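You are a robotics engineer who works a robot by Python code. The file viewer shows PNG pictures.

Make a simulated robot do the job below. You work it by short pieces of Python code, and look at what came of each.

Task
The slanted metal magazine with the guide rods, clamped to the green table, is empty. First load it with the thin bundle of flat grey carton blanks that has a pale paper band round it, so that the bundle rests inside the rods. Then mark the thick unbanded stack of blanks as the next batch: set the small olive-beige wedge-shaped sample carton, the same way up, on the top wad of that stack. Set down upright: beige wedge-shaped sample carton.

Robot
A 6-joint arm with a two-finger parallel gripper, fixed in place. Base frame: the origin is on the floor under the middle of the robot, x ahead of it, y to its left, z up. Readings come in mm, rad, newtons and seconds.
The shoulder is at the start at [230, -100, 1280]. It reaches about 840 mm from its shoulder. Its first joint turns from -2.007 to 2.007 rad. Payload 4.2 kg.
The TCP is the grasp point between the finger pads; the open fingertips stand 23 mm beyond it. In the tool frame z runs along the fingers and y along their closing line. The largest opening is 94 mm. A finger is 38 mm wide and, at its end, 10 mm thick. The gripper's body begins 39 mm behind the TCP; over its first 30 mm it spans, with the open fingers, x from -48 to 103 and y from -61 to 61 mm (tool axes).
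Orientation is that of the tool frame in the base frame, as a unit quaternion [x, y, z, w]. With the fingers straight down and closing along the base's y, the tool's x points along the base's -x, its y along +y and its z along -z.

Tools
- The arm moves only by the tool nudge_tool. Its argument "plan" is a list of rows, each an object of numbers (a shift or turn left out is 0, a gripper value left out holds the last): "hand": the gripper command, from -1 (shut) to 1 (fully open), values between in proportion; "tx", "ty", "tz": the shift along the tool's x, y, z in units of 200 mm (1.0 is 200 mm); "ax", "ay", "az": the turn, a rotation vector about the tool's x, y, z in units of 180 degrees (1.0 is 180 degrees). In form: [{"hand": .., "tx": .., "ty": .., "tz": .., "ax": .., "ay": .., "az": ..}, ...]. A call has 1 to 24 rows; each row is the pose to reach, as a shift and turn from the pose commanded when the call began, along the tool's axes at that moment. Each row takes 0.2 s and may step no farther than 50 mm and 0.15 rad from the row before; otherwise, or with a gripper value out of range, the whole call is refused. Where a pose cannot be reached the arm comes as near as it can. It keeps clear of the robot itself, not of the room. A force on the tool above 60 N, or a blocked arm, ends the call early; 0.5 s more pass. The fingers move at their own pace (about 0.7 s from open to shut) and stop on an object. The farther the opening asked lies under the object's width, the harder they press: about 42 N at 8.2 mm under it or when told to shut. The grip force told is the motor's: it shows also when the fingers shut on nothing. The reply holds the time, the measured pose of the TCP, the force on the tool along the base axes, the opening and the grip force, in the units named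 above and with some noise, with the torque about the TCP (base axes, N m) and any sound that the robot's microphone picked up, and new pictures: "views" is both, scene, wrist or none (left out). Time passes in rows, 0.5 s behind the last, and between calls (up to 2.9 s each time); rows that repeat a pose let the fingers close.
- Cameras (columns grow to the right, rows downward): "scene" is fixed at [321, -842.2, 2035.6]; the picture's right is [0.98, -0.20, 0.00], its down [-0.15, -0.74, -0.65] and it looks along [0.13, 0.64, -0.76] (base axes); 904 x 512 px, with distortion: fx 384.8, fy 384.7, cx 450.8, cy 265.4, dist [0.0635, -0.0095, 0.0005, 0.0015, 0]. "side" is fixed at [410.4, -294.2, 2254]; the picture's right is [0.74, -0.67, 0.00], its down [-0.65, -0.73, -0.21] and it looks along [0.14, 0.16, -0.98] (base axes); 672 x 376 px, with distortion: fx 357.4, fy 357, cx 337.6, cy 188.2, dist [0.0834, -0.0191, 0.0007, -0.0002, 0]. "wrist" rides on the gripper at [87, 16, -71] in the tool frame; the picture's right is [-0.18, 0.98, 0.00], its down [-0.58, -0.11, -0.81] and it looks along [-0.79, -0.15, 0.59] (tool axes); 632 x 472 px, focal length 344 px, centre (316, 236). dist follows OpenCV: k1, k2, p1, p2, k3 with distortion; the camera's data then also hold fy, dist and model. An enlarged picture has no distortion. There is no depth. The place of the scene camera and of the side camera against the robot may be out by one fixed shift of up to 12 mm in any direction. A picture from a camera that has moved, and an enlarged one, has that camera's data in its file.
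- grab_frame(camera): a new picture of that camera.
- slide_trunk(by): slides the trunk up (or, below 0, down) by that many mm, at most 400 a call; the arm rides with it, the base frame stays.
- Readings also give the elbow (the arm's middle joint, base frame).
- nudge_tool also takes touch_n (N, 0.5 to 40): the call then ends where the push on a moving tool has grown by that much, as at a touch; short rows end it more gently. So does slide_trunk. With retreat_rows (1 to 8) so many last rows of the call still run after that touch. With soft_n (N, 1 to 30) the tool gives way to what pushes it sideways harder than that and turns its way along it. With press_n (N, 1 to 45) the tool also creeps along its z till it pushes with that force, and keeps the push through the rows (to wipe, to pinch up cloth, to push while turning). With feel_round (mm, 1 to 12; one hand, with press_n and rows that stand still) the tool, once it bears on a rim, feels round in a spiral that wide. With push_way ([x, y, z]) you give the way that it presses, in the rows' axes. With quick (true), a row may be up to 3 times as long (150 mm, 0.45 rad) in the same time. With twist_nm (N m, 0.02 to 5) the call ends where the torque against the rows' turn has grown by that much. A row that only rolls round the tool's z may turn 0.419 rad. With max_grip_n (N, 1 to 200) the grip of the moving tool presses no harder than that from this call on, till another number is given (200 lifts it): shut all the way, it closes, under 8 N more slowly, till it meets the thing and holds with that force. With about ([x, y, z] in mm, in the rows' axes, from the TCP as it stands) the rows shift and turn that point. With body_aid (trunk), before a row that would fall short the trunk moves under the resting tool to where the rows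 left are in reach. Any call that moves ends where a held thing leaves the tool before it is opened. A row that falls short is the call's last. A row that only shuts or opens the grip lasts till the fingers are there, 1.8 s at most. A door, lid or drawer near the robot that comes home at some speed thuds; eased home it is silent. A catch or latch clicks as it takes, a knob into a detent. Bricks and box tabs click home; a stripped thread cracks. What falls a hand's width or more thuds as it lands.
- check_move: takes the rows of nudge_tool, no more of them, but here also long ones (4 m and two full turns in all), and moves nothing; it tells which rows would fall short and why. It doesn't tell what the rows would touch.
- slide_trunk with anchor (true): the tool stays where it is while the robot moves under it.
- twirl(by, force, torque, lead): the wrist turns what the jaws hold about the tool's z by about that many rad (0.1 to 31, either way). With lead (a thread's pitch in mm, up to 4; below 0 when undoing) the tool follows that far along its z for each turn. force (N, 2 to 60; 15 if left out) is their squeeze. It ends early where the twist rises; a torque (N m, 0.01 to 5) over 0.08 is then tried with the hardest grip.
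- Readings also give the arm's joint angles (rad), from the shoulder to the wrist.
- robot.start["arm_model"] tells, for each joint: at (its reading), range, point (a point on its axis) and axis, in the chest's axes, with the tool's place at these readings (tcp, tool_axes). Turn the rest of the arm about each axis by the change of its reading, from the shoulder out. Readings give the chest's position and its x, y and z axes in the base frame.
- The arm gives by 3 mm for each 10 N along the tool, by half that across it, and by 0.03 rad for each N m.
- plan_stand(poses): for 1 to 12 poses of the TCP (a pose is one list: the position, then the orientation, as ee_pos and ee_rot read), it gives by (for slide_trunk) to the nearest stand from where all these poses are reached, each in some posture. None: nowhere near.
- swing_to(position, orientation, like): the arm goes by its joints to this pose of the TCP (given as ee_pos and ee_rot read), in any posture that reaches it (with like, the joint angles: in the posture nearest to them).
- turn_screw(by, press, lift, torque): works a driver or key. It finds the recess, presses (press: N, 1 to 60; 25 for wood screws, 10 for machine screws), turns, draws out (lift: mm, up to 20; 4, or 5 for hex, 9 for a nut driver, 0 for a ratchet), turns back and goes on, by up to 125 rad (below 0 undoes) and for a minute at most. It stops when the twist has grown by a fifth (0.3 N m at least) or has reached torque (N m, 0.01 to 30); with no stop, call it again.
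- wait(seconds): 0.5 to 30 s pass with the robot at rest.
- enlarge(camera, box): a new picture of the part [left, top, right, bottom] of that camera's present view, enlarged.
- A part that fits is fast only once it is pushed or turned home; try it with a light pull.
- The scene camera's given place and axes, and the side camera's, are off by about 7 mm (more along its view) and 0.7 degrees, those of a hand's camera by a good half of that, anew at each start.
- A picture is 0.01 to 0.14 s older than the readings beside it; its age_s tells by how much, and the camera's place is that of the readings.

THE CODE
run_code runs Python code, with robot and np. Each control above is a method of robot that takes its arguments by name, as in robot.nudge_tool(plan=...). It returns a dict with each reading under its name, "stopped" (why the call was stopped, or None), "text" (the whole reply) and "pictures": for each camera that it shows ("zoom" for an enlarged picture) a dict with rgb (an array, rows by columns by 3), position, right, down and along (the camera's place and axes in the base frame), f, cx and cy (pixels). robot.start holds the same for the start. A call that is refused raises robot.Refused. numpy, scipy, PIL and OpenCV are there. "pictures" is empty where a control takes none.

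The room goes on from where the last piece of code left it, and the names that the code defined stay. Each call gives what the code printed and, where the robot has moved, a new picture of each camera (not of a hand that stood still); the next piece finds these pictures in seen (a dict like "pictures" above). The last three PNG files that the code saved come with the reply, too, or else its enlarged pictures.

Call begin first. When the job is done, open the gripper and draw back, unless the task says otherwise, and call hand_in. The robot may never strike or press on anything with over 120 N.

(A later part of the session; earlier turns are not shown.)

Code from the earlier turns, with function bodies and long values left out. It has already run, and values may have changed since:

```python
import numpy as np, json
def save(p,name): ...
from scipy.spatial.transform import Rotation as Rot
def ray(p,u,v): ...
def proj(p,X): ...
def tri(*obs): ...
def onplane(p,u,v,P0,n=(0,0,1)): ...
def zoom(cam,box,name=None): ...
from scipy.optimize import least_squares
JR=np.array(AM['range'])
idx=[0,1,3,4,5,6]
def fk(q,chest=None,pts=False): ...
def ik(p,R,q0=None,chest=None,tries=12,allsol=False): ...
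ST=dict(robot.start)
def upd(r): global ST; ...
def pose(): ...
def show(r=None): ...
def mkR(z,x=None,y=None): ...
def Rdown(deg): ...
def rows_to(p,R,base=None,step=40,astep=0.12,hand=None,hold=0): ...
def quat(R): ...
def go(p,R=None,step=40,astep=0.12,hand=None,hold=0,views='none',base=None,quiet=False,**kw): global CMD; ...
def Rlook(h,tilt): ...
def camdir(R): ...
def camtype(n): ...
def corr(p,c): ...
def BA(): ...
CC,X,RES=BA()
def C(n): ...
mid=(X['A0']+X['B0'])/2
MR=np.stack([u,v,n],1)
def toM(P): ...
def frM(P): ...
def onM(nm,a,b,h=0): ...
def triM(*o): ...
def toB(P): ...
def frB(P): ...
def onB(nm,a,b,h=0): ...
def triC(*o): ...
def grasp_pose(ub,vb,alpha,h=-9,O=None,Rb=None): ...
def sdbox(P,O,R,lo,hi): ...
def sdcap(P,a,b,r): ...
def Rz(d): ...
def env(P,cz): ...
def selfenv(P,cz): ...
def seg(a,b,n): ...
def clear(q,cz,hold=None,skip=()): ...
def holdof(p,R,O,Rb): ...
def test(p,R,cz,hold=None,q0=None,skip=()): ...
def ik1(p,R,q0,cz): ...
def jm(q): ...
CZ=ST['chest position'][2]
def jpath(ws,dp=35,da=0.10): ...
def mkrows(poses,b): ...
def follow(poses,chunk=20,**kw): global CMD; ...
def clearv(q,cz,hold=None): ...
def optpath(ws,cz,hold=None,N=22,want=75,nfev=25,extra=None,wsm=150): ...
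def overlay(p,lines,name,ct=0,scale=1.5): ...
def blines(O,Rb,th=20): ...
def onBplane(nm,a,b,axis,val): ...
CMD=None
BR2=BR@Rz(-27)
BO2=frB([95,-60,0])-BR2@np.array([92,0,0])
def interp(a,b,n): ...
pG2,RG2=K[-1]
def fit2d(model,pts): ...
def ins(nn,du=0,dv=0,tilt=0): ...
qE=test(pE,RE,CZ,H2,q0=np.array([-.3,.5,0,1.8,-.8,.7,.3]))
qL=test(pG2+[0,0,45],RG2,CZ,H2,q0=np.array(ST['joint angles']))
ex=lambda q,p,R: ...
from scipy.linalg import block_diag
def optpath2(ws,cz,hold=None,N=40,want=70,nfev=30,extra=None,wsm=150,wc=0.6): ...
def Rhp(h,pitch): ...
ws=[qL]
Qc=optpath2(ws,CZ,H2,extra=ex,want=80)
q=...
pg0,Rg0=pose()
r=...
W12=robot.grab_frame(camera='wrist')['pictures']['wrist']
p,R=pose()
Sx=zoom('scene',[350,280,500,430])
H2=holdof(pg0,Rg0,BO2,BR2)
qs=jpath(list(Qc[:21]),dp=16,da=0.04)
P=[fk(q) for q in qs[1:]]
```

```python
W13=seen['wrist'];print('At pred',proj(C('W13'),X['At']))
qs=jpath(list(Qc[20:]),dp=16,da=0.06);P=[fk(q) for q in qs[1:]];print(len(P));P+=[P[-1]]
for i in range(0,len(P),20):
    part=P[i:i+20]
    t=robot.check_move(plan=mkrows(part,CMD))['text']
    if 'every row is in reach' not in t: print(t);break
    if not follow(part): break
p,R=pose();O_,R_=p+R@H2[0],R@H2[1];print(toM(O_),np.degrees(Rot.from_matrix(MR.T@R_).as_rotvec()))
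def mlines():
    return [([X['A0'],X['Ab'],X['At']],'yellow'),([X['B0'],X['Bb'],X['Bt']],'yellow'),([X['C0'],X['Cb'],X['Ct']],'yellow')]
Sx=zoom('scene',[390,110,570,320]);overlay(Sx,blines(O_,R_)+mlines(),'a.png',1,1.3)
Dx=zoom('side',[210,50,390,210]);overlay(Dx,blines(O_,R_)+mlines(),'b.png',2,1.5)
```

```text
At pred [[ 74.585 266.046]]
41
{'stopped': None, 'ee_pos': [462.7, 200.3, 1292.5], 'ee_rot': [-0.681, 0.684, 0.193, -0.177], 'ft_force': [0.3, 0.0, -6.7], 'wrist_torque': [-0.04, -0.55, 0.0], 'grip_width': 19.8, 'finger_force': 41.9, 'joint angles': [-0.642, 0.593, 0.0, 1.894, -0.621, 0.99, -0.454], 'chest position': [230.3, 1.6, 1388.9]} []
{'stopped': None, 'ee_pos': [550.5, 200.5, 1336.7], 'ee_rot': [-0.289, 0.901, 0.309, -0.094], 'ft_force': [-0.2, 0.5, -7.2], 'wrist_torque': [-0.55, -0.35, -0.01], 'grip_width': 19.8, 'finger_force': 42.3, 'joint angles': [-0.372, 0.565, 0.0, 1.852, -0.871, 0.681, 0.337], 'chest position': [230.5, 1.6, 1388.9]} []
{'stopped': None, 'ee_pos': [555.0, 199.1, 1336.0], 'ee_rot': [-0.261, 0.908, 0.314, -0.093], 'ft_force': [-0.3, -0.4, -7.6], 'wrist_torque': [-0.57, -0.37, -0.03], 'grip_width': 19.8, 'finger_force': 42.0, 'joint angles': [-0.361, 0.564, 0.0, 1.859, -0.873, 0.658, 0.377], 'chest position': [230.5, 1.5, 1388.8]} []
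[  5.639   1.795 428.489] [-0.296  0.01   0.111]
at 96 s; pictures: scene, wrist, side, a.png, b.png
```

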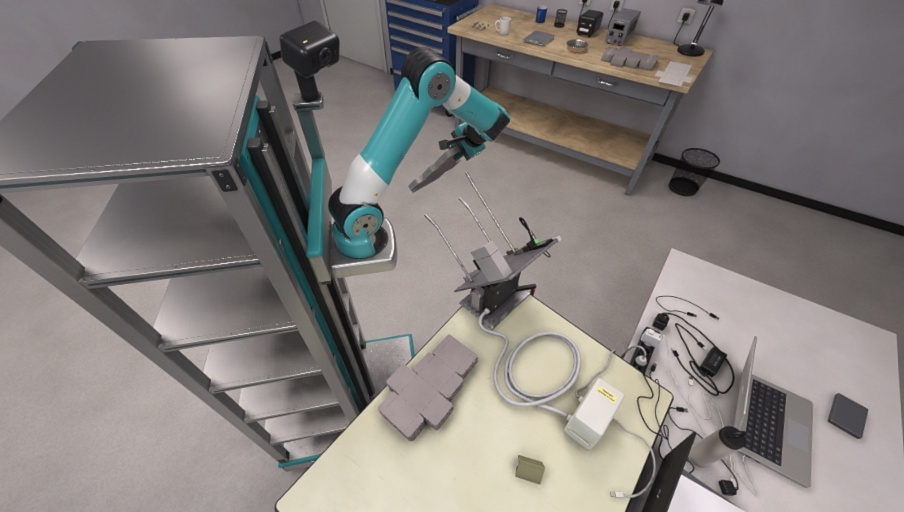

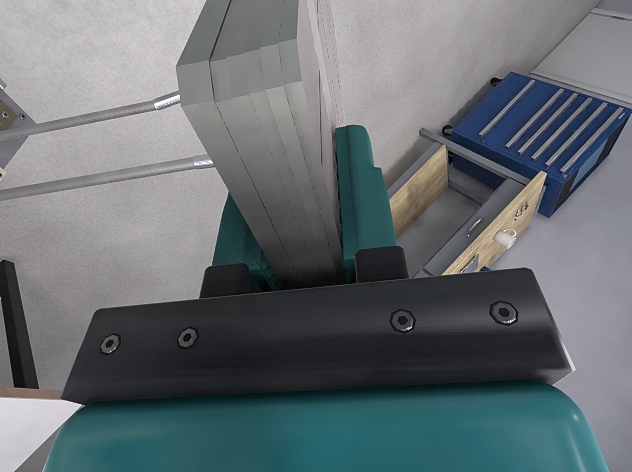

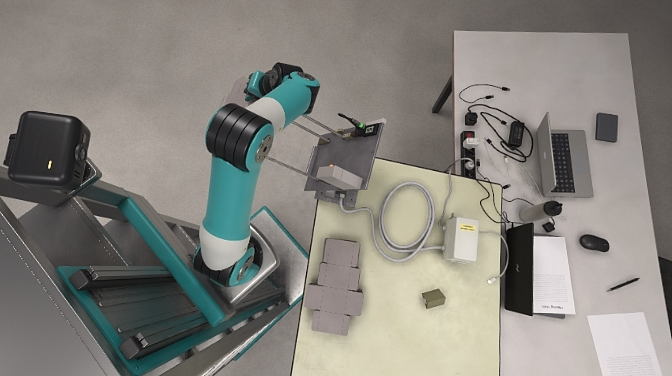

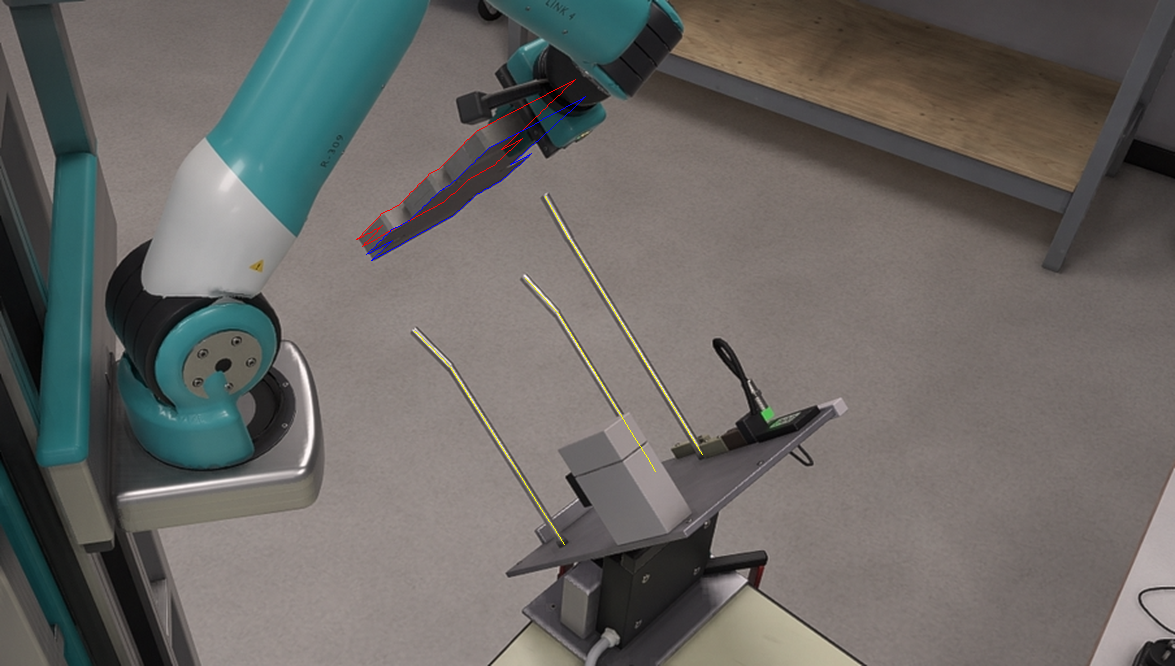

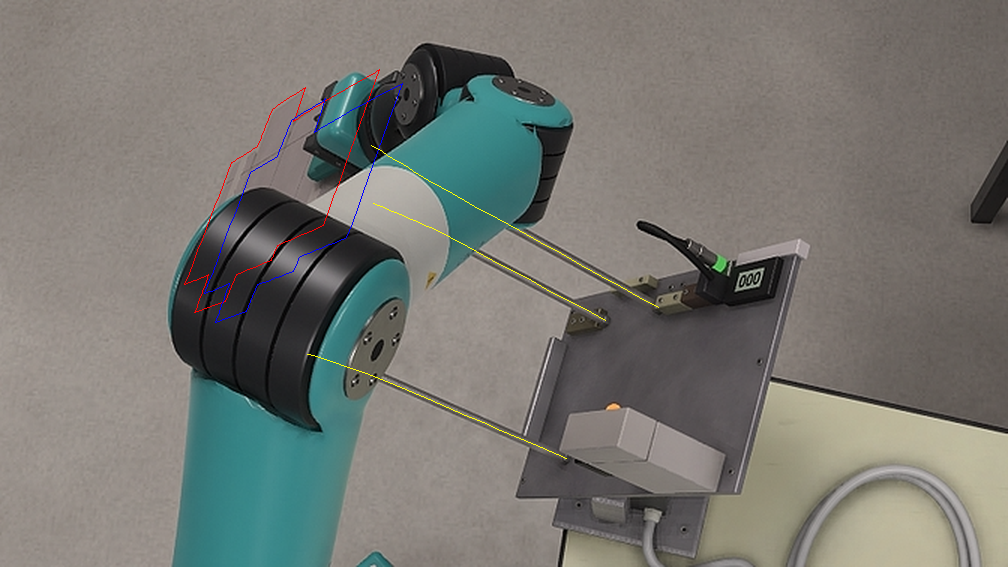

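```python
yw,sl=np.radians([32.95,51.65]);v=np.array([np.cos(yw),np.sin(yw),0]);uh=np.array([np.sin(yw),-np.cos(yw),0])
u=uh*np.cos(sl)+np.array([0,0,np.sin(sl)]);n=np.cross(u,v);MR=np.stack([u,v,n],1)
cpl=np.mean([X[k] for k in ['LL','LR','HL']],0);MO=mid-n*((mid-cpl)@n)
for k in list(X)[:18]: print(k,toM(X[k]).round(1),end='; ')
def ins(nn,off=7,dv=-3,tilt=0):
    # nn: height of the bundle's mid-plane at the TCP; tilt>0 lowers the far end about the TCP
    O=frM([off,dv,nn+10]);R=MR@H2[1].T;p=O-R@H2[0]
    return p,R@Rot.from_rotvec([np.radians(tilt),0,0]).as_matrix()
def state():
    p,R=pose();O_,R_=p+R@H2[0],R@H2[1]
    print('  origin',toM(O_).round(1),'rot',np.degrees(Rot.from_matrix(MR.T@R_).as_rotvec()).round(2),'tcp',toM(p).round(1),'F',(np.array(ST['ft_force'])-[0,0,-7.2])@MR)
    return O_,R_
def goc(pr,**kw):
    global CMD
    CMD=None
    r=go(*pr,quiet=True,**kw);state();return r
print()
r=goc(ins(395,-4),step=8,hold=3,touch_n=4)
r=goc(ins(350,-4),step=5,hold=3,touch_n=4)
O_,R_=state()
Sx=zoom('scene',[400,130,560,310]);overlay(Sx,blines(O_,R_)+mlines(),'a.png',1,1.3)
Dx=zoom('side',[220,60,380,200],'b.png')
```

```text
s_lr [-81.3 104.8   1.4]; s_ll [ -80.5 -106.3    2. ]; s_hm [284.    3.9   3.4]; s_hl [ 284.3 -105.8    4.6]; s1 [105.5 109.4  -1.6]; s2 [125.7 109.2  -3. ]; A0 [  0.7 -82.7   4.7]; B0 [-0.7 82.7  5.5]; C0 [99.6 83.5  8.1]; Ct [ 96.3  88.4 357.3]; At [-20.8 -85.9 309.8]; Bt [-27.1  88.1 293.6]; Bb [  0.5  82.7 235.3]; Cb [ 98.8  84.  295.8]; Ab [  7.3 -87.2 251.8]; LL [ -89.4 -124.6   -0.1]; LR [-89.1 123.9   0.3]; HL [ 294.9 -124.2   -0.1]; 
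  origin [ -2.3   0.3 403.9] rot [-0.2  -0.16 -0.19] tcp [237.4  -2.1 394.3] F [-0.248  0.692 -0.008]
  origin [ -6.1  -5.1 361.2] rot [0.12 0.15 0.09] tcp [233.5  -6.3 350.3] F [-0.138  0.286 -0.953]
  origin [ -6.1  -5.1 361.2] rot [0.12 0.15 0.09] tcp [233.5  -6.3 350.3] F [-0.138  0.286 -0.953]
at 101 s; pictures: scene, wrist, side, a.png, b.png
```

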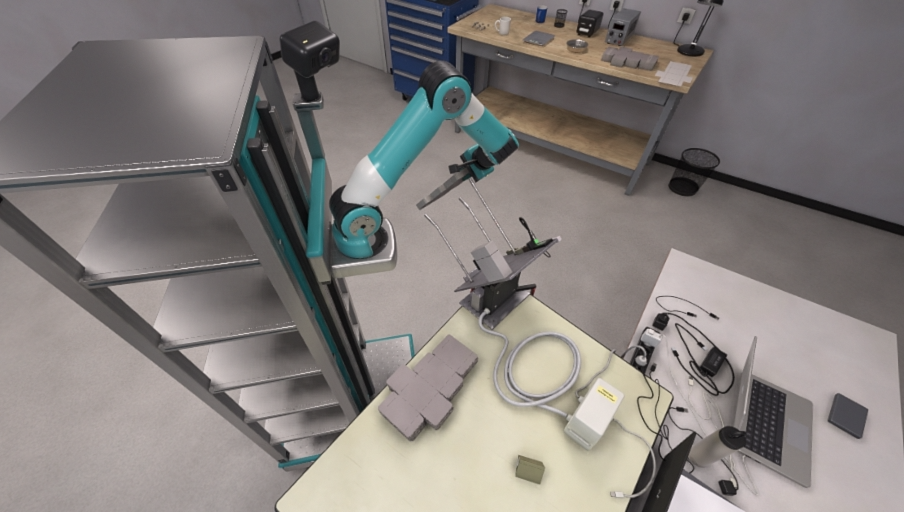

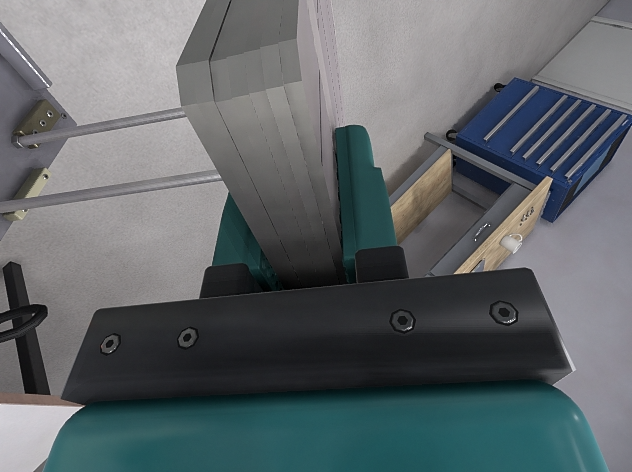

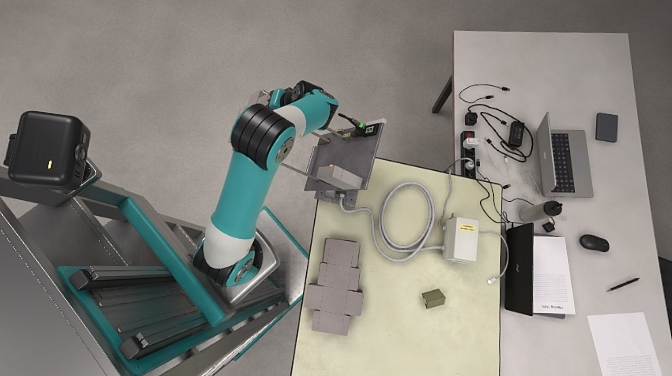

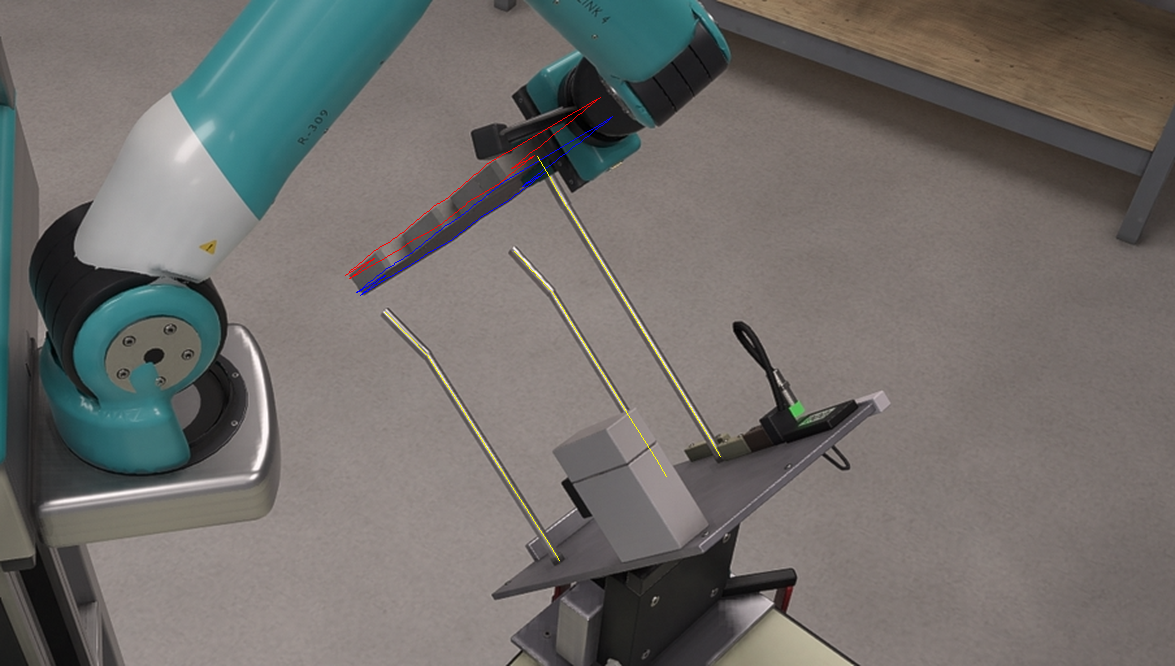

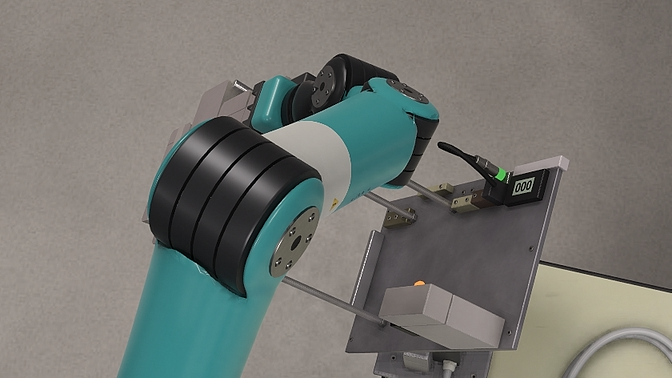

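```python
for nn,off in [(320,2),(280,6),(240,7),(200,7)]:
    r=goc(ins(nn,off),step=5,hold=3,touch_n=4)
    if r['stopped']: break
O_,R_=state()
Sx=zoom('scene',[400,140,570,310]);overlay(Sx,blines(O_,R_)+mlines(),'a.png',1,1.3)
Dx=zoom('side',[235,80,395,210],'b.png')
```

```text
origin [  1.1  -3.3 331.4] rot [0.12 0.15 0.09] tcp [240.7  -4.5 320.5] F [-0.124 -0.242 -0.81 ]
  origin [  6.4  -3.4 286.5] rot [-0.22 -0.37 -0.13] tcp [246.1  -5.6 277.7] F [-0.442 -0.469 -0.57 ]
  origin [  7.1  -1.2 251. ] rot [ 0.4   0.07 -0.05] tcp [246.8  -3.  240.4] F [-0.258 -0.252  0.004]
  origin [  6.6  -5.7 213.3] rot [-0.29  0.2   0.17] tcp [246.2  -6.6 202.1] F [0.076 0.524 0.387]
  origin [  6.6  -5.7 213.3] rot [-0.29  0.2   0.17] tcp [246.2  -6.6 202.1] F [0.076 0.524 0.387]
at 110 s; pictures: scene, wrist, side, a.png, b.png
```

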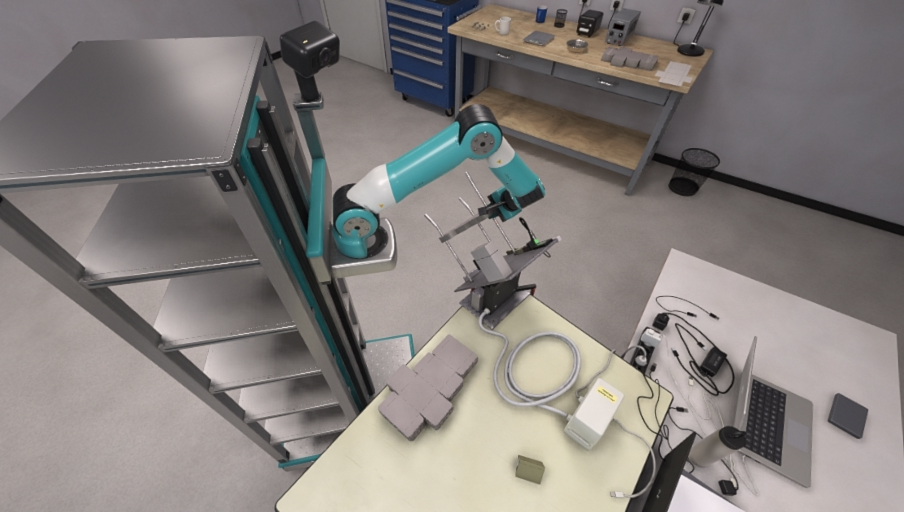

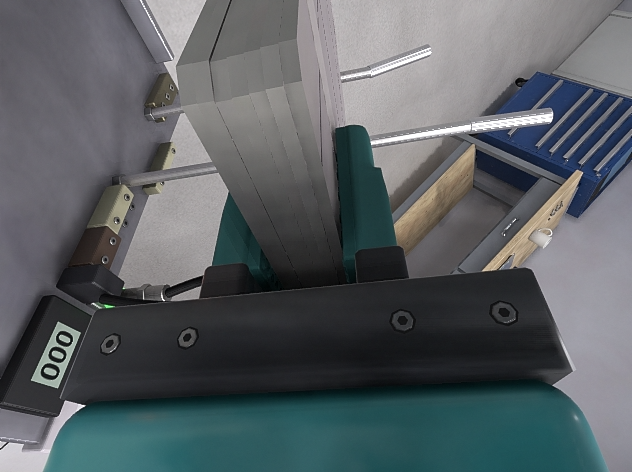

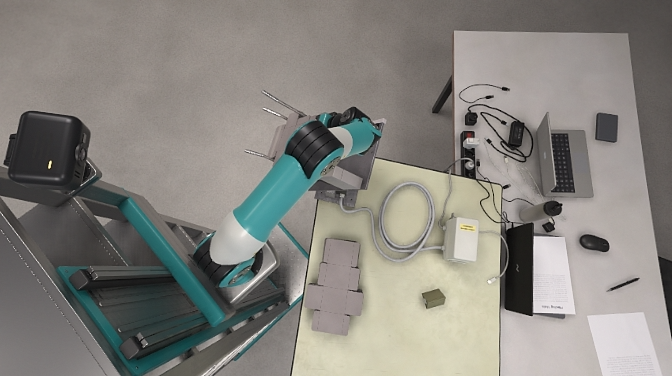

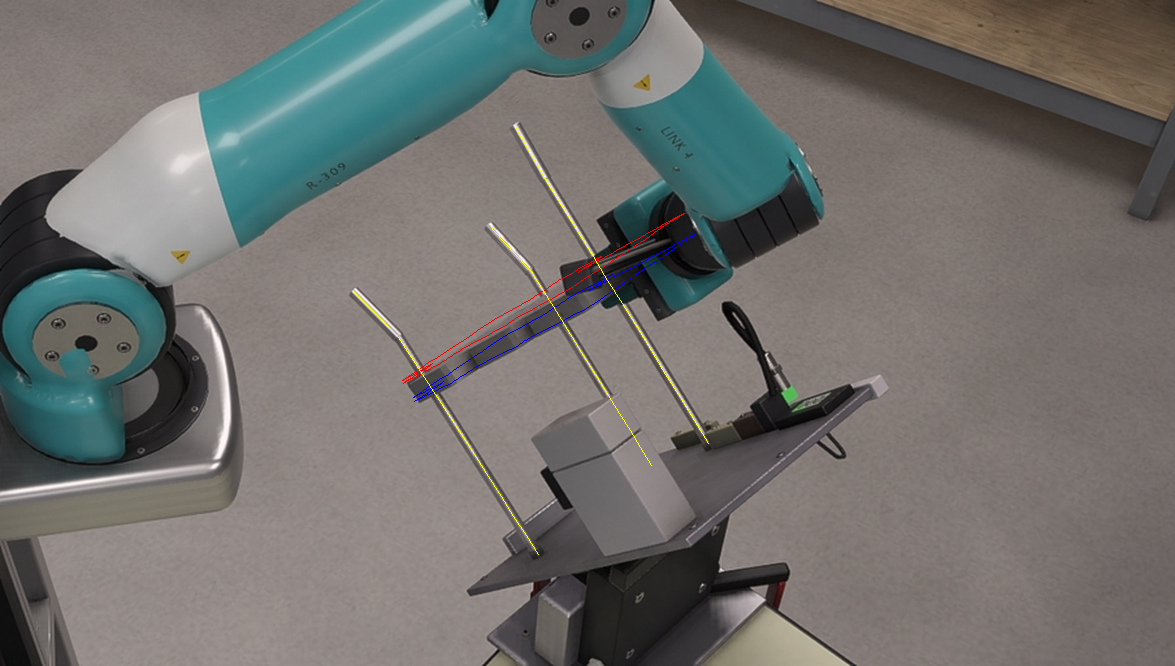

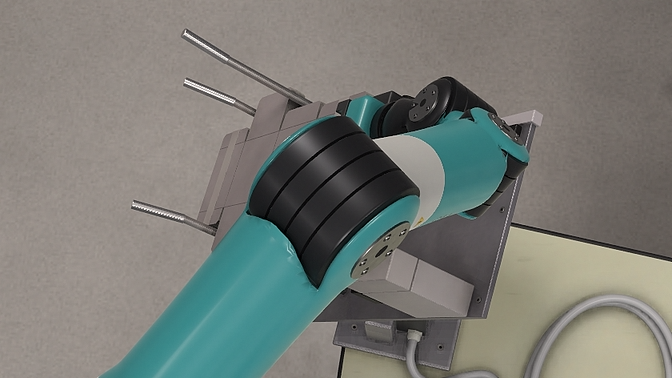

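```python
CMD=None
r=go(*ins(150,7,-2.5),step=5,hold=3,touch_n=4,quiet=True);state()
if not r['stopped']:
    r=go(*ins(135,7,-2.5),step=5,hold=3,touch_n=4,quiet=True);state()
O_,R_=state()
Sx=zoom('scene',[420,170,580,320],'a.png')
Dx=zoom('side',[260,100,400,210],'b.png')
```

```text
origin [  7.9  -1.2 157.5] rot [-0.09 -0.   -0.07] tcp [247.5  -3.1 147.2] F [0.326 0.583 0.232]
  origin [  7.8  -0.8 142.4] rot [-0.09 -0.   -0.07] tcp [247.5  -2.8 132.2] F [-0.999  0.775 -0.671]
  origin [  7.8  -0.8 142.4] rot [-0.09 -0.   -0.07] tcp [247.5  -2.8 132.2] F [-0.999  0.775 -0.671]
at 115 s; pictures: scene, wrist, side, a.png, b.png
```

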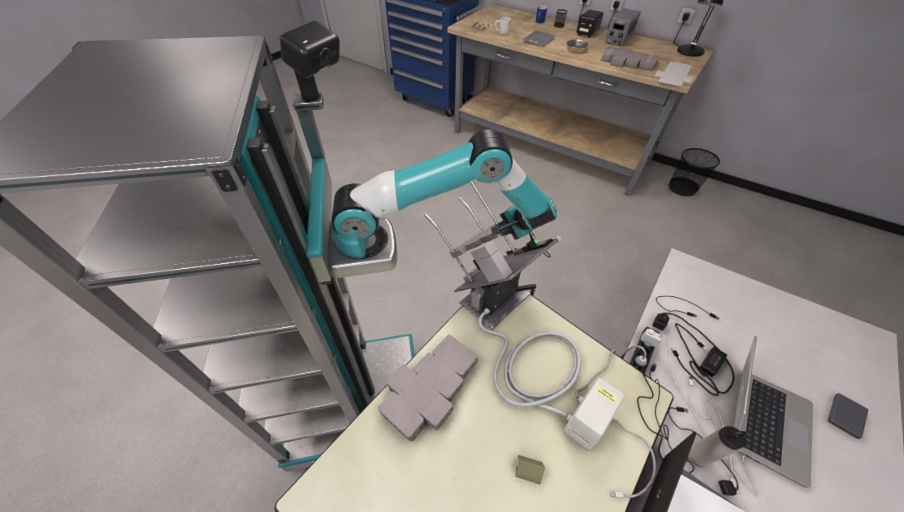

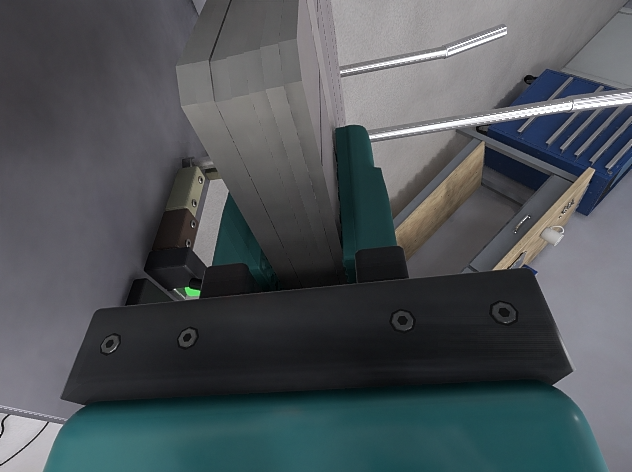

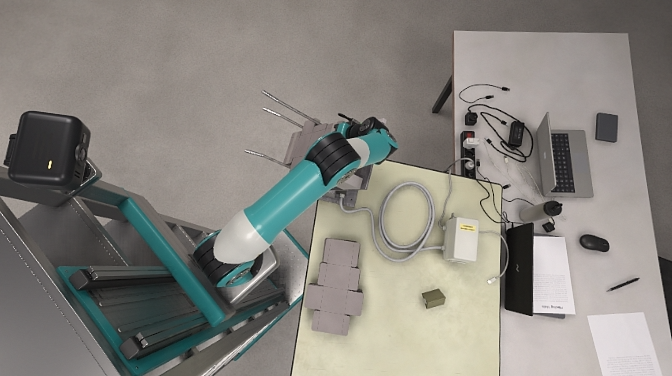

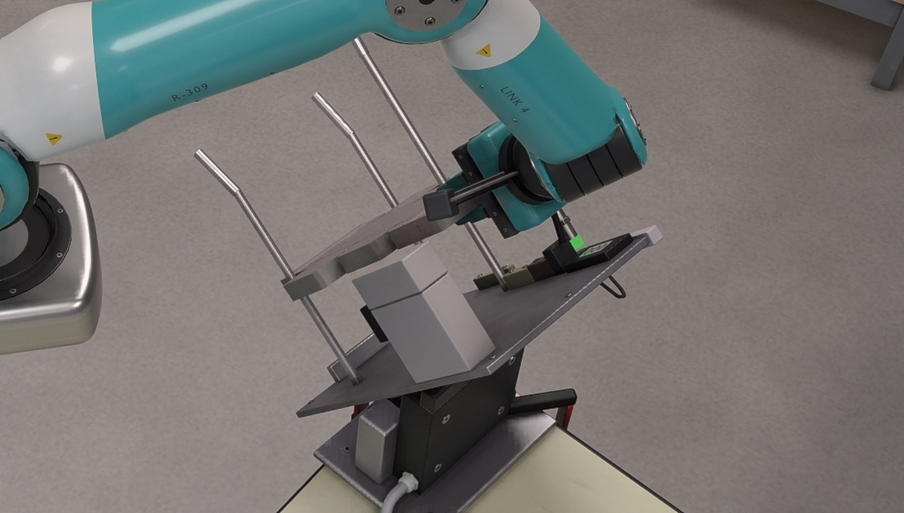

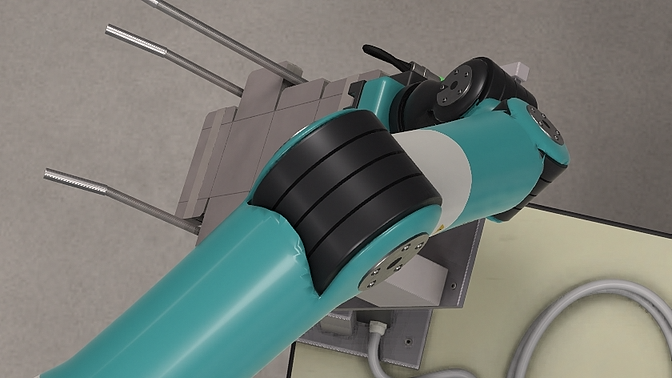

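```python
for nn in (105,85,70):
    r=go(*ins(nn,7,-2.5),step=4,hold=3,touch_n=4,quiet=True);state()
    if r['stopped']: break
Sx=zoom('scene',[440,200,580,310],'a.png')
Dx=zoom('side',[280,100,400,200],'b.png')
```

```text
origin [  9.9  -0.7 114.1] rot [-0.13  0.03  0.03] tcp [249.5  -2.2 103.7] F [ 0.235 -0.163 -0.135]
  origin [ 8.5 -1.3 94.1] rot [-0.23  0.04 -0.  ] tcp [248.2  -2.9  83.6] F [ 0.346 -0.242 -0.438]
  origin [ 7.   0.4 78.8] rot [-0.02  0.02  0.07] tcp [246.6  -1.   68.4] F [-0.666 -0.637 -0.608]
at 121 s; pictures: scene, wrist, side, a.png, b.png
```

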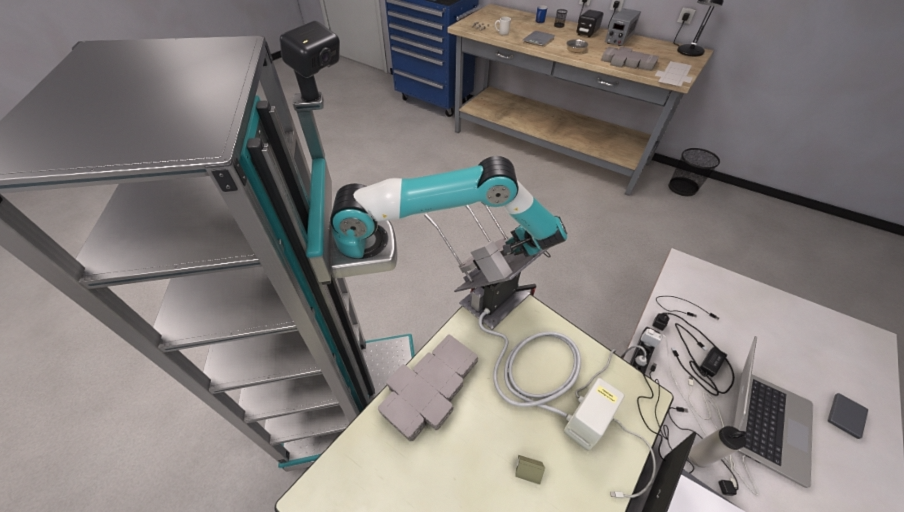

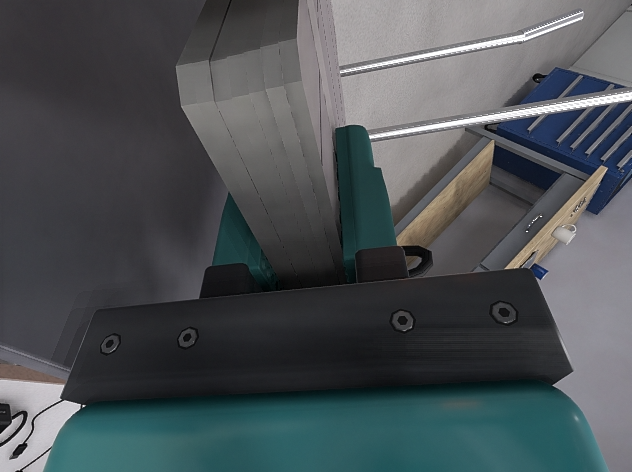

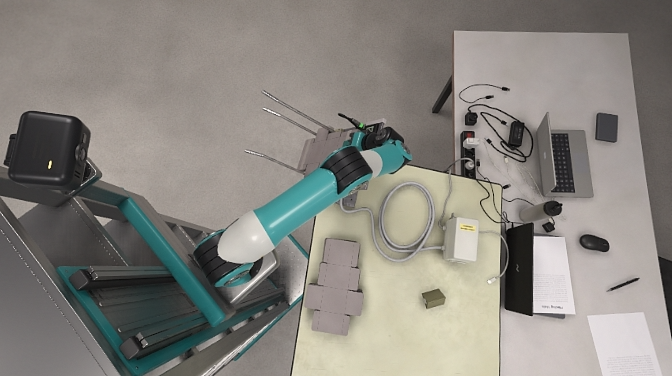

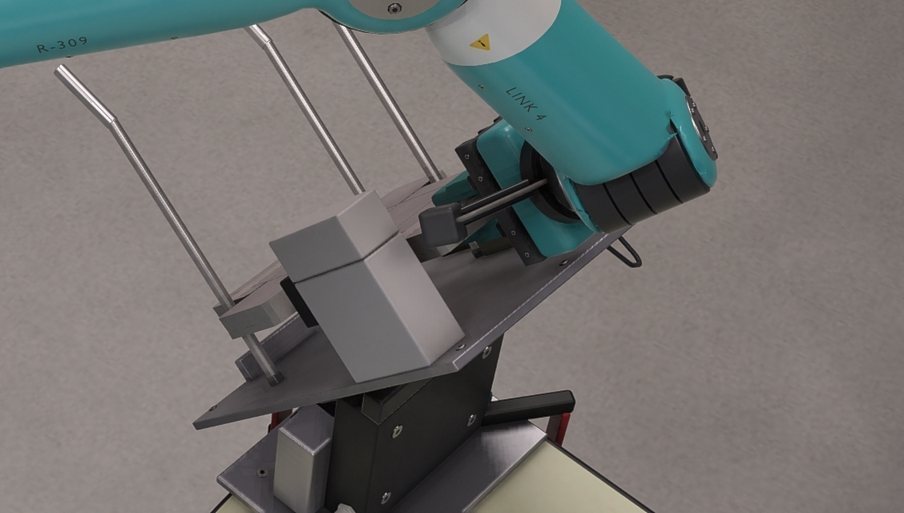

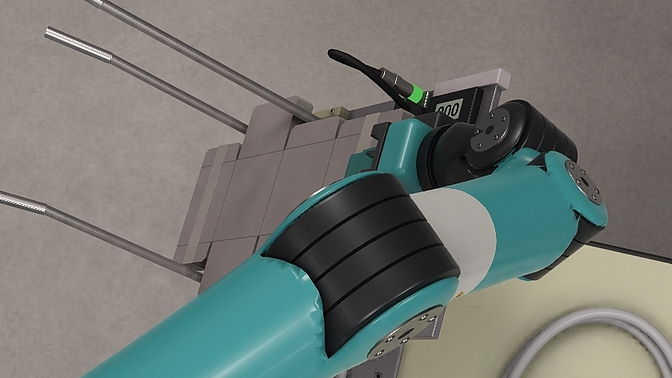

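```python
def far():
    O_,R_=state();print('   far bottom',toM(O_+R_@np.array([-70,0,-20])).round(1),'flap low',toM(O_+R_@np.array([2,-83,0])).round(1),'Tq',(np.array(ST['wrist_torque'])@MR).round(2))
for nn,tl,off in [(68,3,6.5),(66,5.5,6),(64,7.5,5.5),(62,8.5,5.5)]:
    r=go(*ins(nn,off,-4.5,tl),step=2,astep=0.008,hold=3,touch_n=3,quiet=True);far()
    if r['stopped']: break
Sx=zoom('scene',[440,200,580,310],'a.png')
Dx=zoom('side',[280,100,400,200],'b.png')
```

```text
origin [ 6.5 -3.  62.3] rot [-0.03 -3.03 -0.04] tcp [246.3  -4.8  64.7] F [-0.097 -0.025 -0.36 ]
   far bottom [-62.4  -3.   38.6] flap low [  8.4 -86.   62.4] Tq [-0.01 -0.63 -0.02]
  origin [ 7.3 -2.5 50.9] rot [ 0.   -5.36  0.05] tcp [246.8  -3.9  63. ] F [ 0.532  0.726 -0.027]
   far bottom [-60.5  -2.6  24.4] flap low [  9.3 -85.5  51.1] Tq [-0.01 -0.59 -0.  ]
  origin [ 5.9 -1.4 41.7] rot [-0.05 -7.47  0.03] tcp [244.8  -2.9  62.7] F [0.139 0.138 0.147]
   far bottom [-60.9  -1.5  12.8] flap low [  7.9 -84.4  42.1] Tq [ 0.01 -0.54 -0.02]
  origin [ 7.  -2.4 34.9] rot [-0.01 -8.34  0.05] tcp [245.6  -3.8  59.5] F [-0.346  0.667 -0.369]
   far bottom [-59.4  -2.5   4.9] flap low [  9.  -85.4  35.2] Tq [-0.05 -0.35 -0.05]
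at 129 s; pictures: scene, wrist, side, a.png, b.png
```

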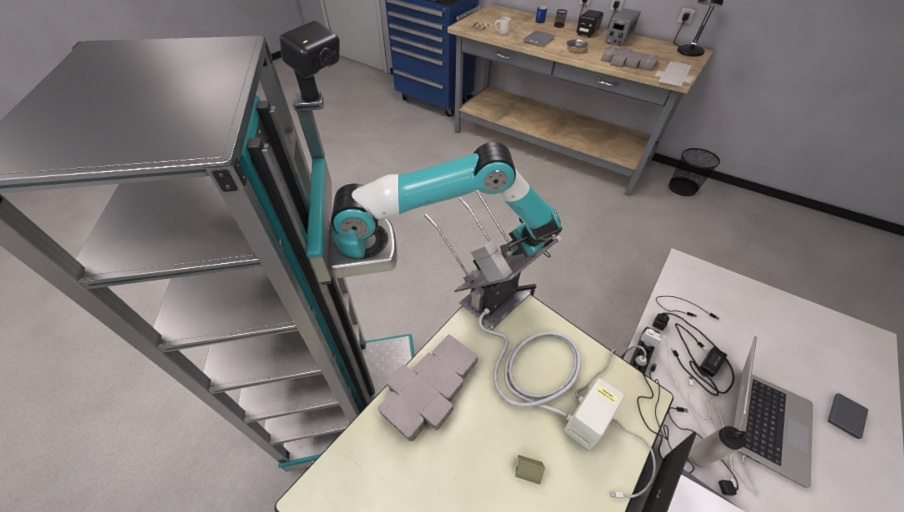

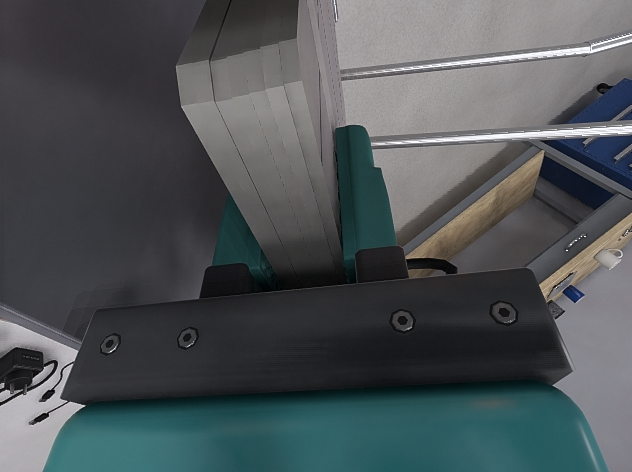

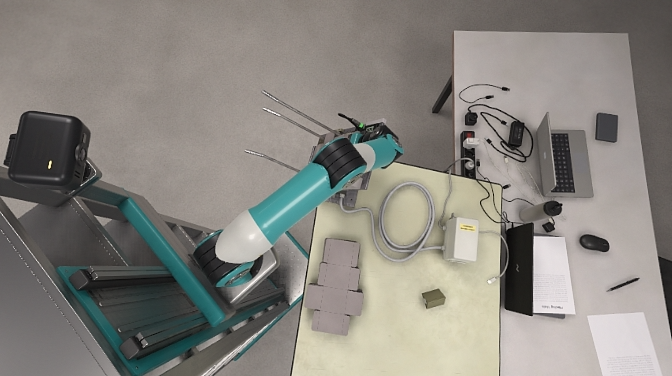

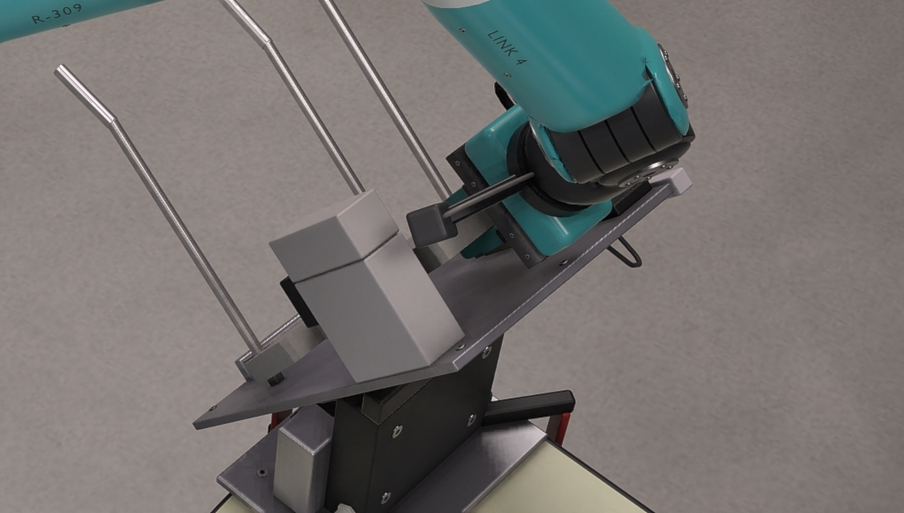

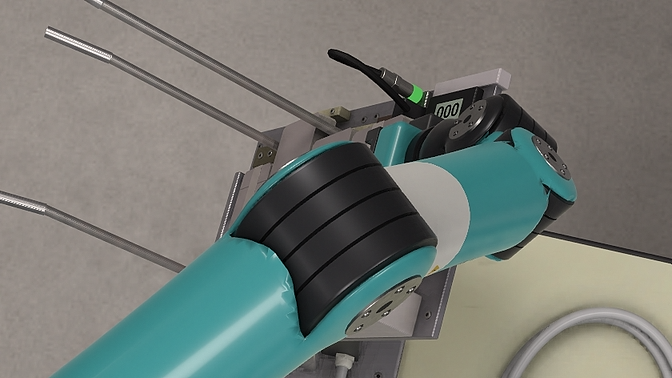

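```python
for off in (3.5,1.5):
    r=go(*ins(62.5,off,-4.5,8.5),step=1,astep=0.008,hold=3,touch_n=3,quiet=True);far()
    if r['stopped'] or ((np.array(ST['ft_force'])-[0,0,-7.2])@MR)[0]>2: break
r=upd(robot.wait(seconds=1));far()
```

```text
origin [ 4.2 -3.7 34.8] rot [ 0.08 -8.62  0.04] tcp [242.7  -5.2  60.5] F [-0.348 -0.247 -0.527]
   far bottom [-62.   -3.8   4.5] flap low [  6.3 -86.7  34.9] Tq [ 0.01 -0.52 -0.  ]
  origin [ 4.6 -3.9 34.9] rot [ 0.09 -8.46  0.12] tcp [243.1  -5.1  60. ] F [-0.062 -1.052 -0.244]
   far bottom [-61.7  -4.1   4.8] flap low [  6.8 -86.9  35.1] Tq [ 0.01 -0.54  0.01]
  origin [ 4.5 -3.9 34.8] rot [ 0.09 -8.46  0.12] tcp [243.1  -5.1  59.9] F [-1.294  0.376  0.185]
   far bottom [-61.8  -4.1   4.8] flap low [  6.7 -86.9  35. ] Tq [ 0.01 -0.39 -0.06]
at 132 s; pictures: scene, wrist, side
```

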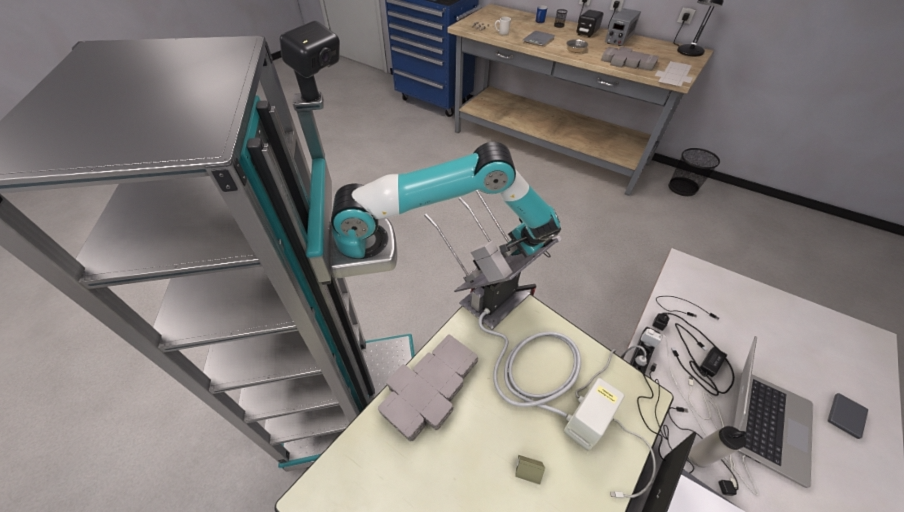

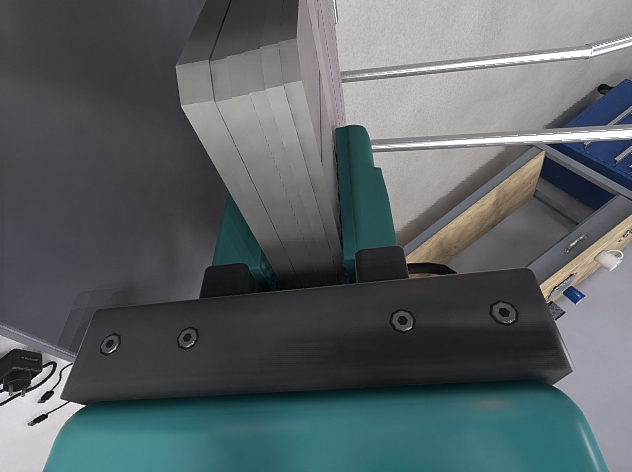

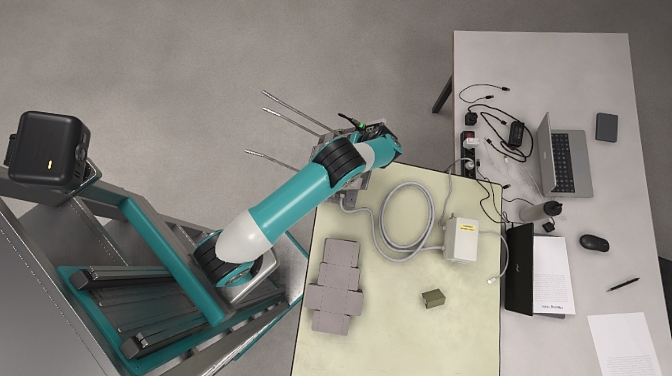

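```python
hs=[-0.72,-0.65,-0.58,-0.51,-0.44,-0.44,-0.37,-0.3,-0.22,-0.14,-0.06,0.02,0.1,0.18,0.26,0.34,0.34,0.34]
r=upd(robot.nudge_tool(plan=[{'hand':h} for h in hs]));print(r['text']);print(toM(pose()[0]),np.array(ST['ft_force'])@MR)
Sx=zoom('scene',[440,200,580,310],'a.png')
Dx=zoom('side',[280,100,400,200],'b.png')
```

```text
clock: 136.1
ee_pos: [701.1, -40.9, 1111.7]
ee_rot: [-0.274, 0.926, 0.25, -0.073]
ft_force: [1.6, -2.3, -0.7]
mean force: [0.78, -1.21, -2.49]
wrist_torque: [0.02, 0.0, -0.01]
grip_width: 63.8
finger_force: 0.6
joint angles: [0.11, 1.143, 0.0, 1.461, -0.592, 0.796, -0.307]
elbow: [563.2, -134.8, 1500.1]
joints allow a turn about the tool's z of: [3.316, -2.618]
trunk travel left (down, up): [-985.0, 5.0]
chest position: [230.4, 1.2, 1388.9]
chest axes: [[1.0, -0.0001, -0.0001], [0.0001, 1.0, 0.0002], [0.0001, -0.0002, 1.0]]
[242.742  -5.453  59.82 ] [ 1.189  0.092 -2.63 ]
at 136 s; pictures: scene, wrist, side, a.png, b.png
```

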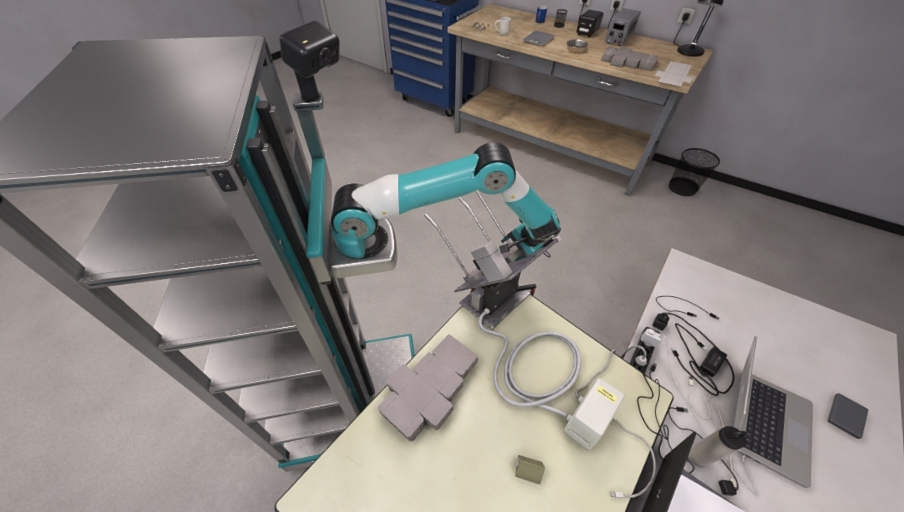

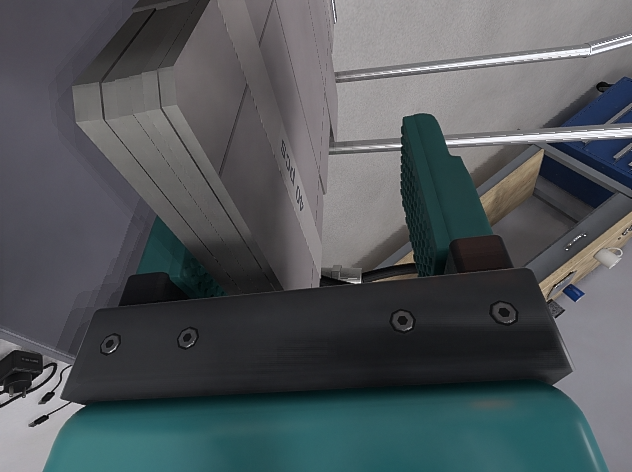

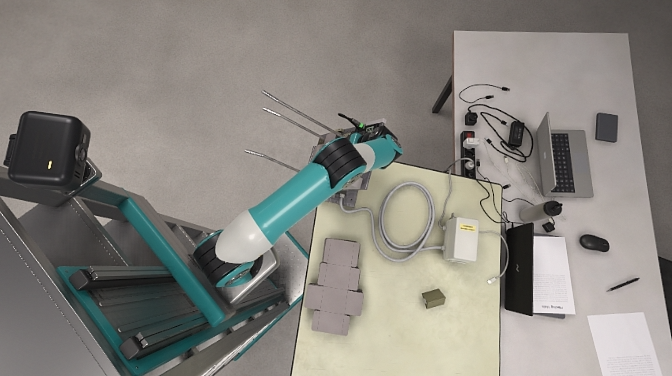

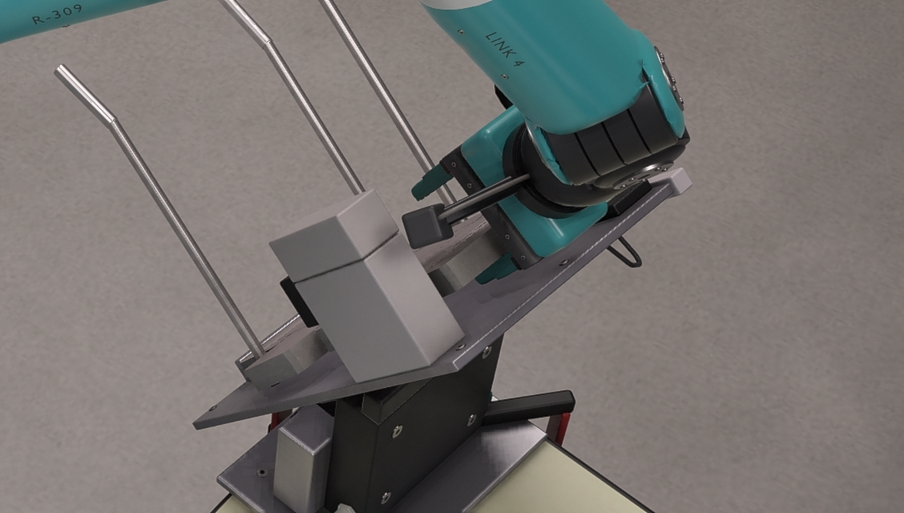

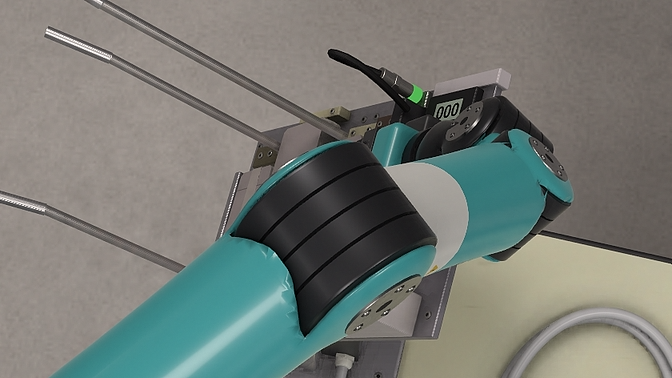

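```python
r=upd(robot.nudge_tool(plan=[{'hand':h} for h in (0.42,0.5,0.58,0.58,0.58)]));print(toM(pose()[0]),np.array(ST['ft_force'])@MR,ST['grip_width'])
pc,Rc=CMD
for du,dn in [(15,0),(30,-1),(42,-1),(60,0)]:
    r=go(pc+u*du+n*dn,Rc,step=2,hold=2,touch_n=6,quiet=True);print(toM(pose()[0]),np.array(ST['ft_force'])@MR,[l for l in r['text'].split('\n') if not any(l.startswith(k) for k in ('clock','ee_','ft_','wrist','grip','finger','joint','elbow','trunk','chest'))])
    if r['stopped']: break
Sx=zoom('scene',[440,200,580,310],'a.png')
```

```text
[242.873  -5.507  59.816] [ 0.394  0.162 -1.949] 74.9
[256.915  -3.552  61.409] [-0.852 -0.92  -2.953] ['mean force: [0.19, -1.65, -2.13]']
[272.695  -3.793  59.353] [-1.336 -0.653 -2.341] ['mean force: [1.23, -1.59, -2.65]']
[284.222  -5.528  58.966] [-0.848 -0.365 -0.217] ['mean force: [0.3, -0.51, -0.24]']
[302.028  -4.488  60.797] [ 0.589 -0.05  -0.1  ] ['mean force: [0.17, -0.02, -0.02]']
at 146 s; pictures: scene, wrist, side, a.png
```

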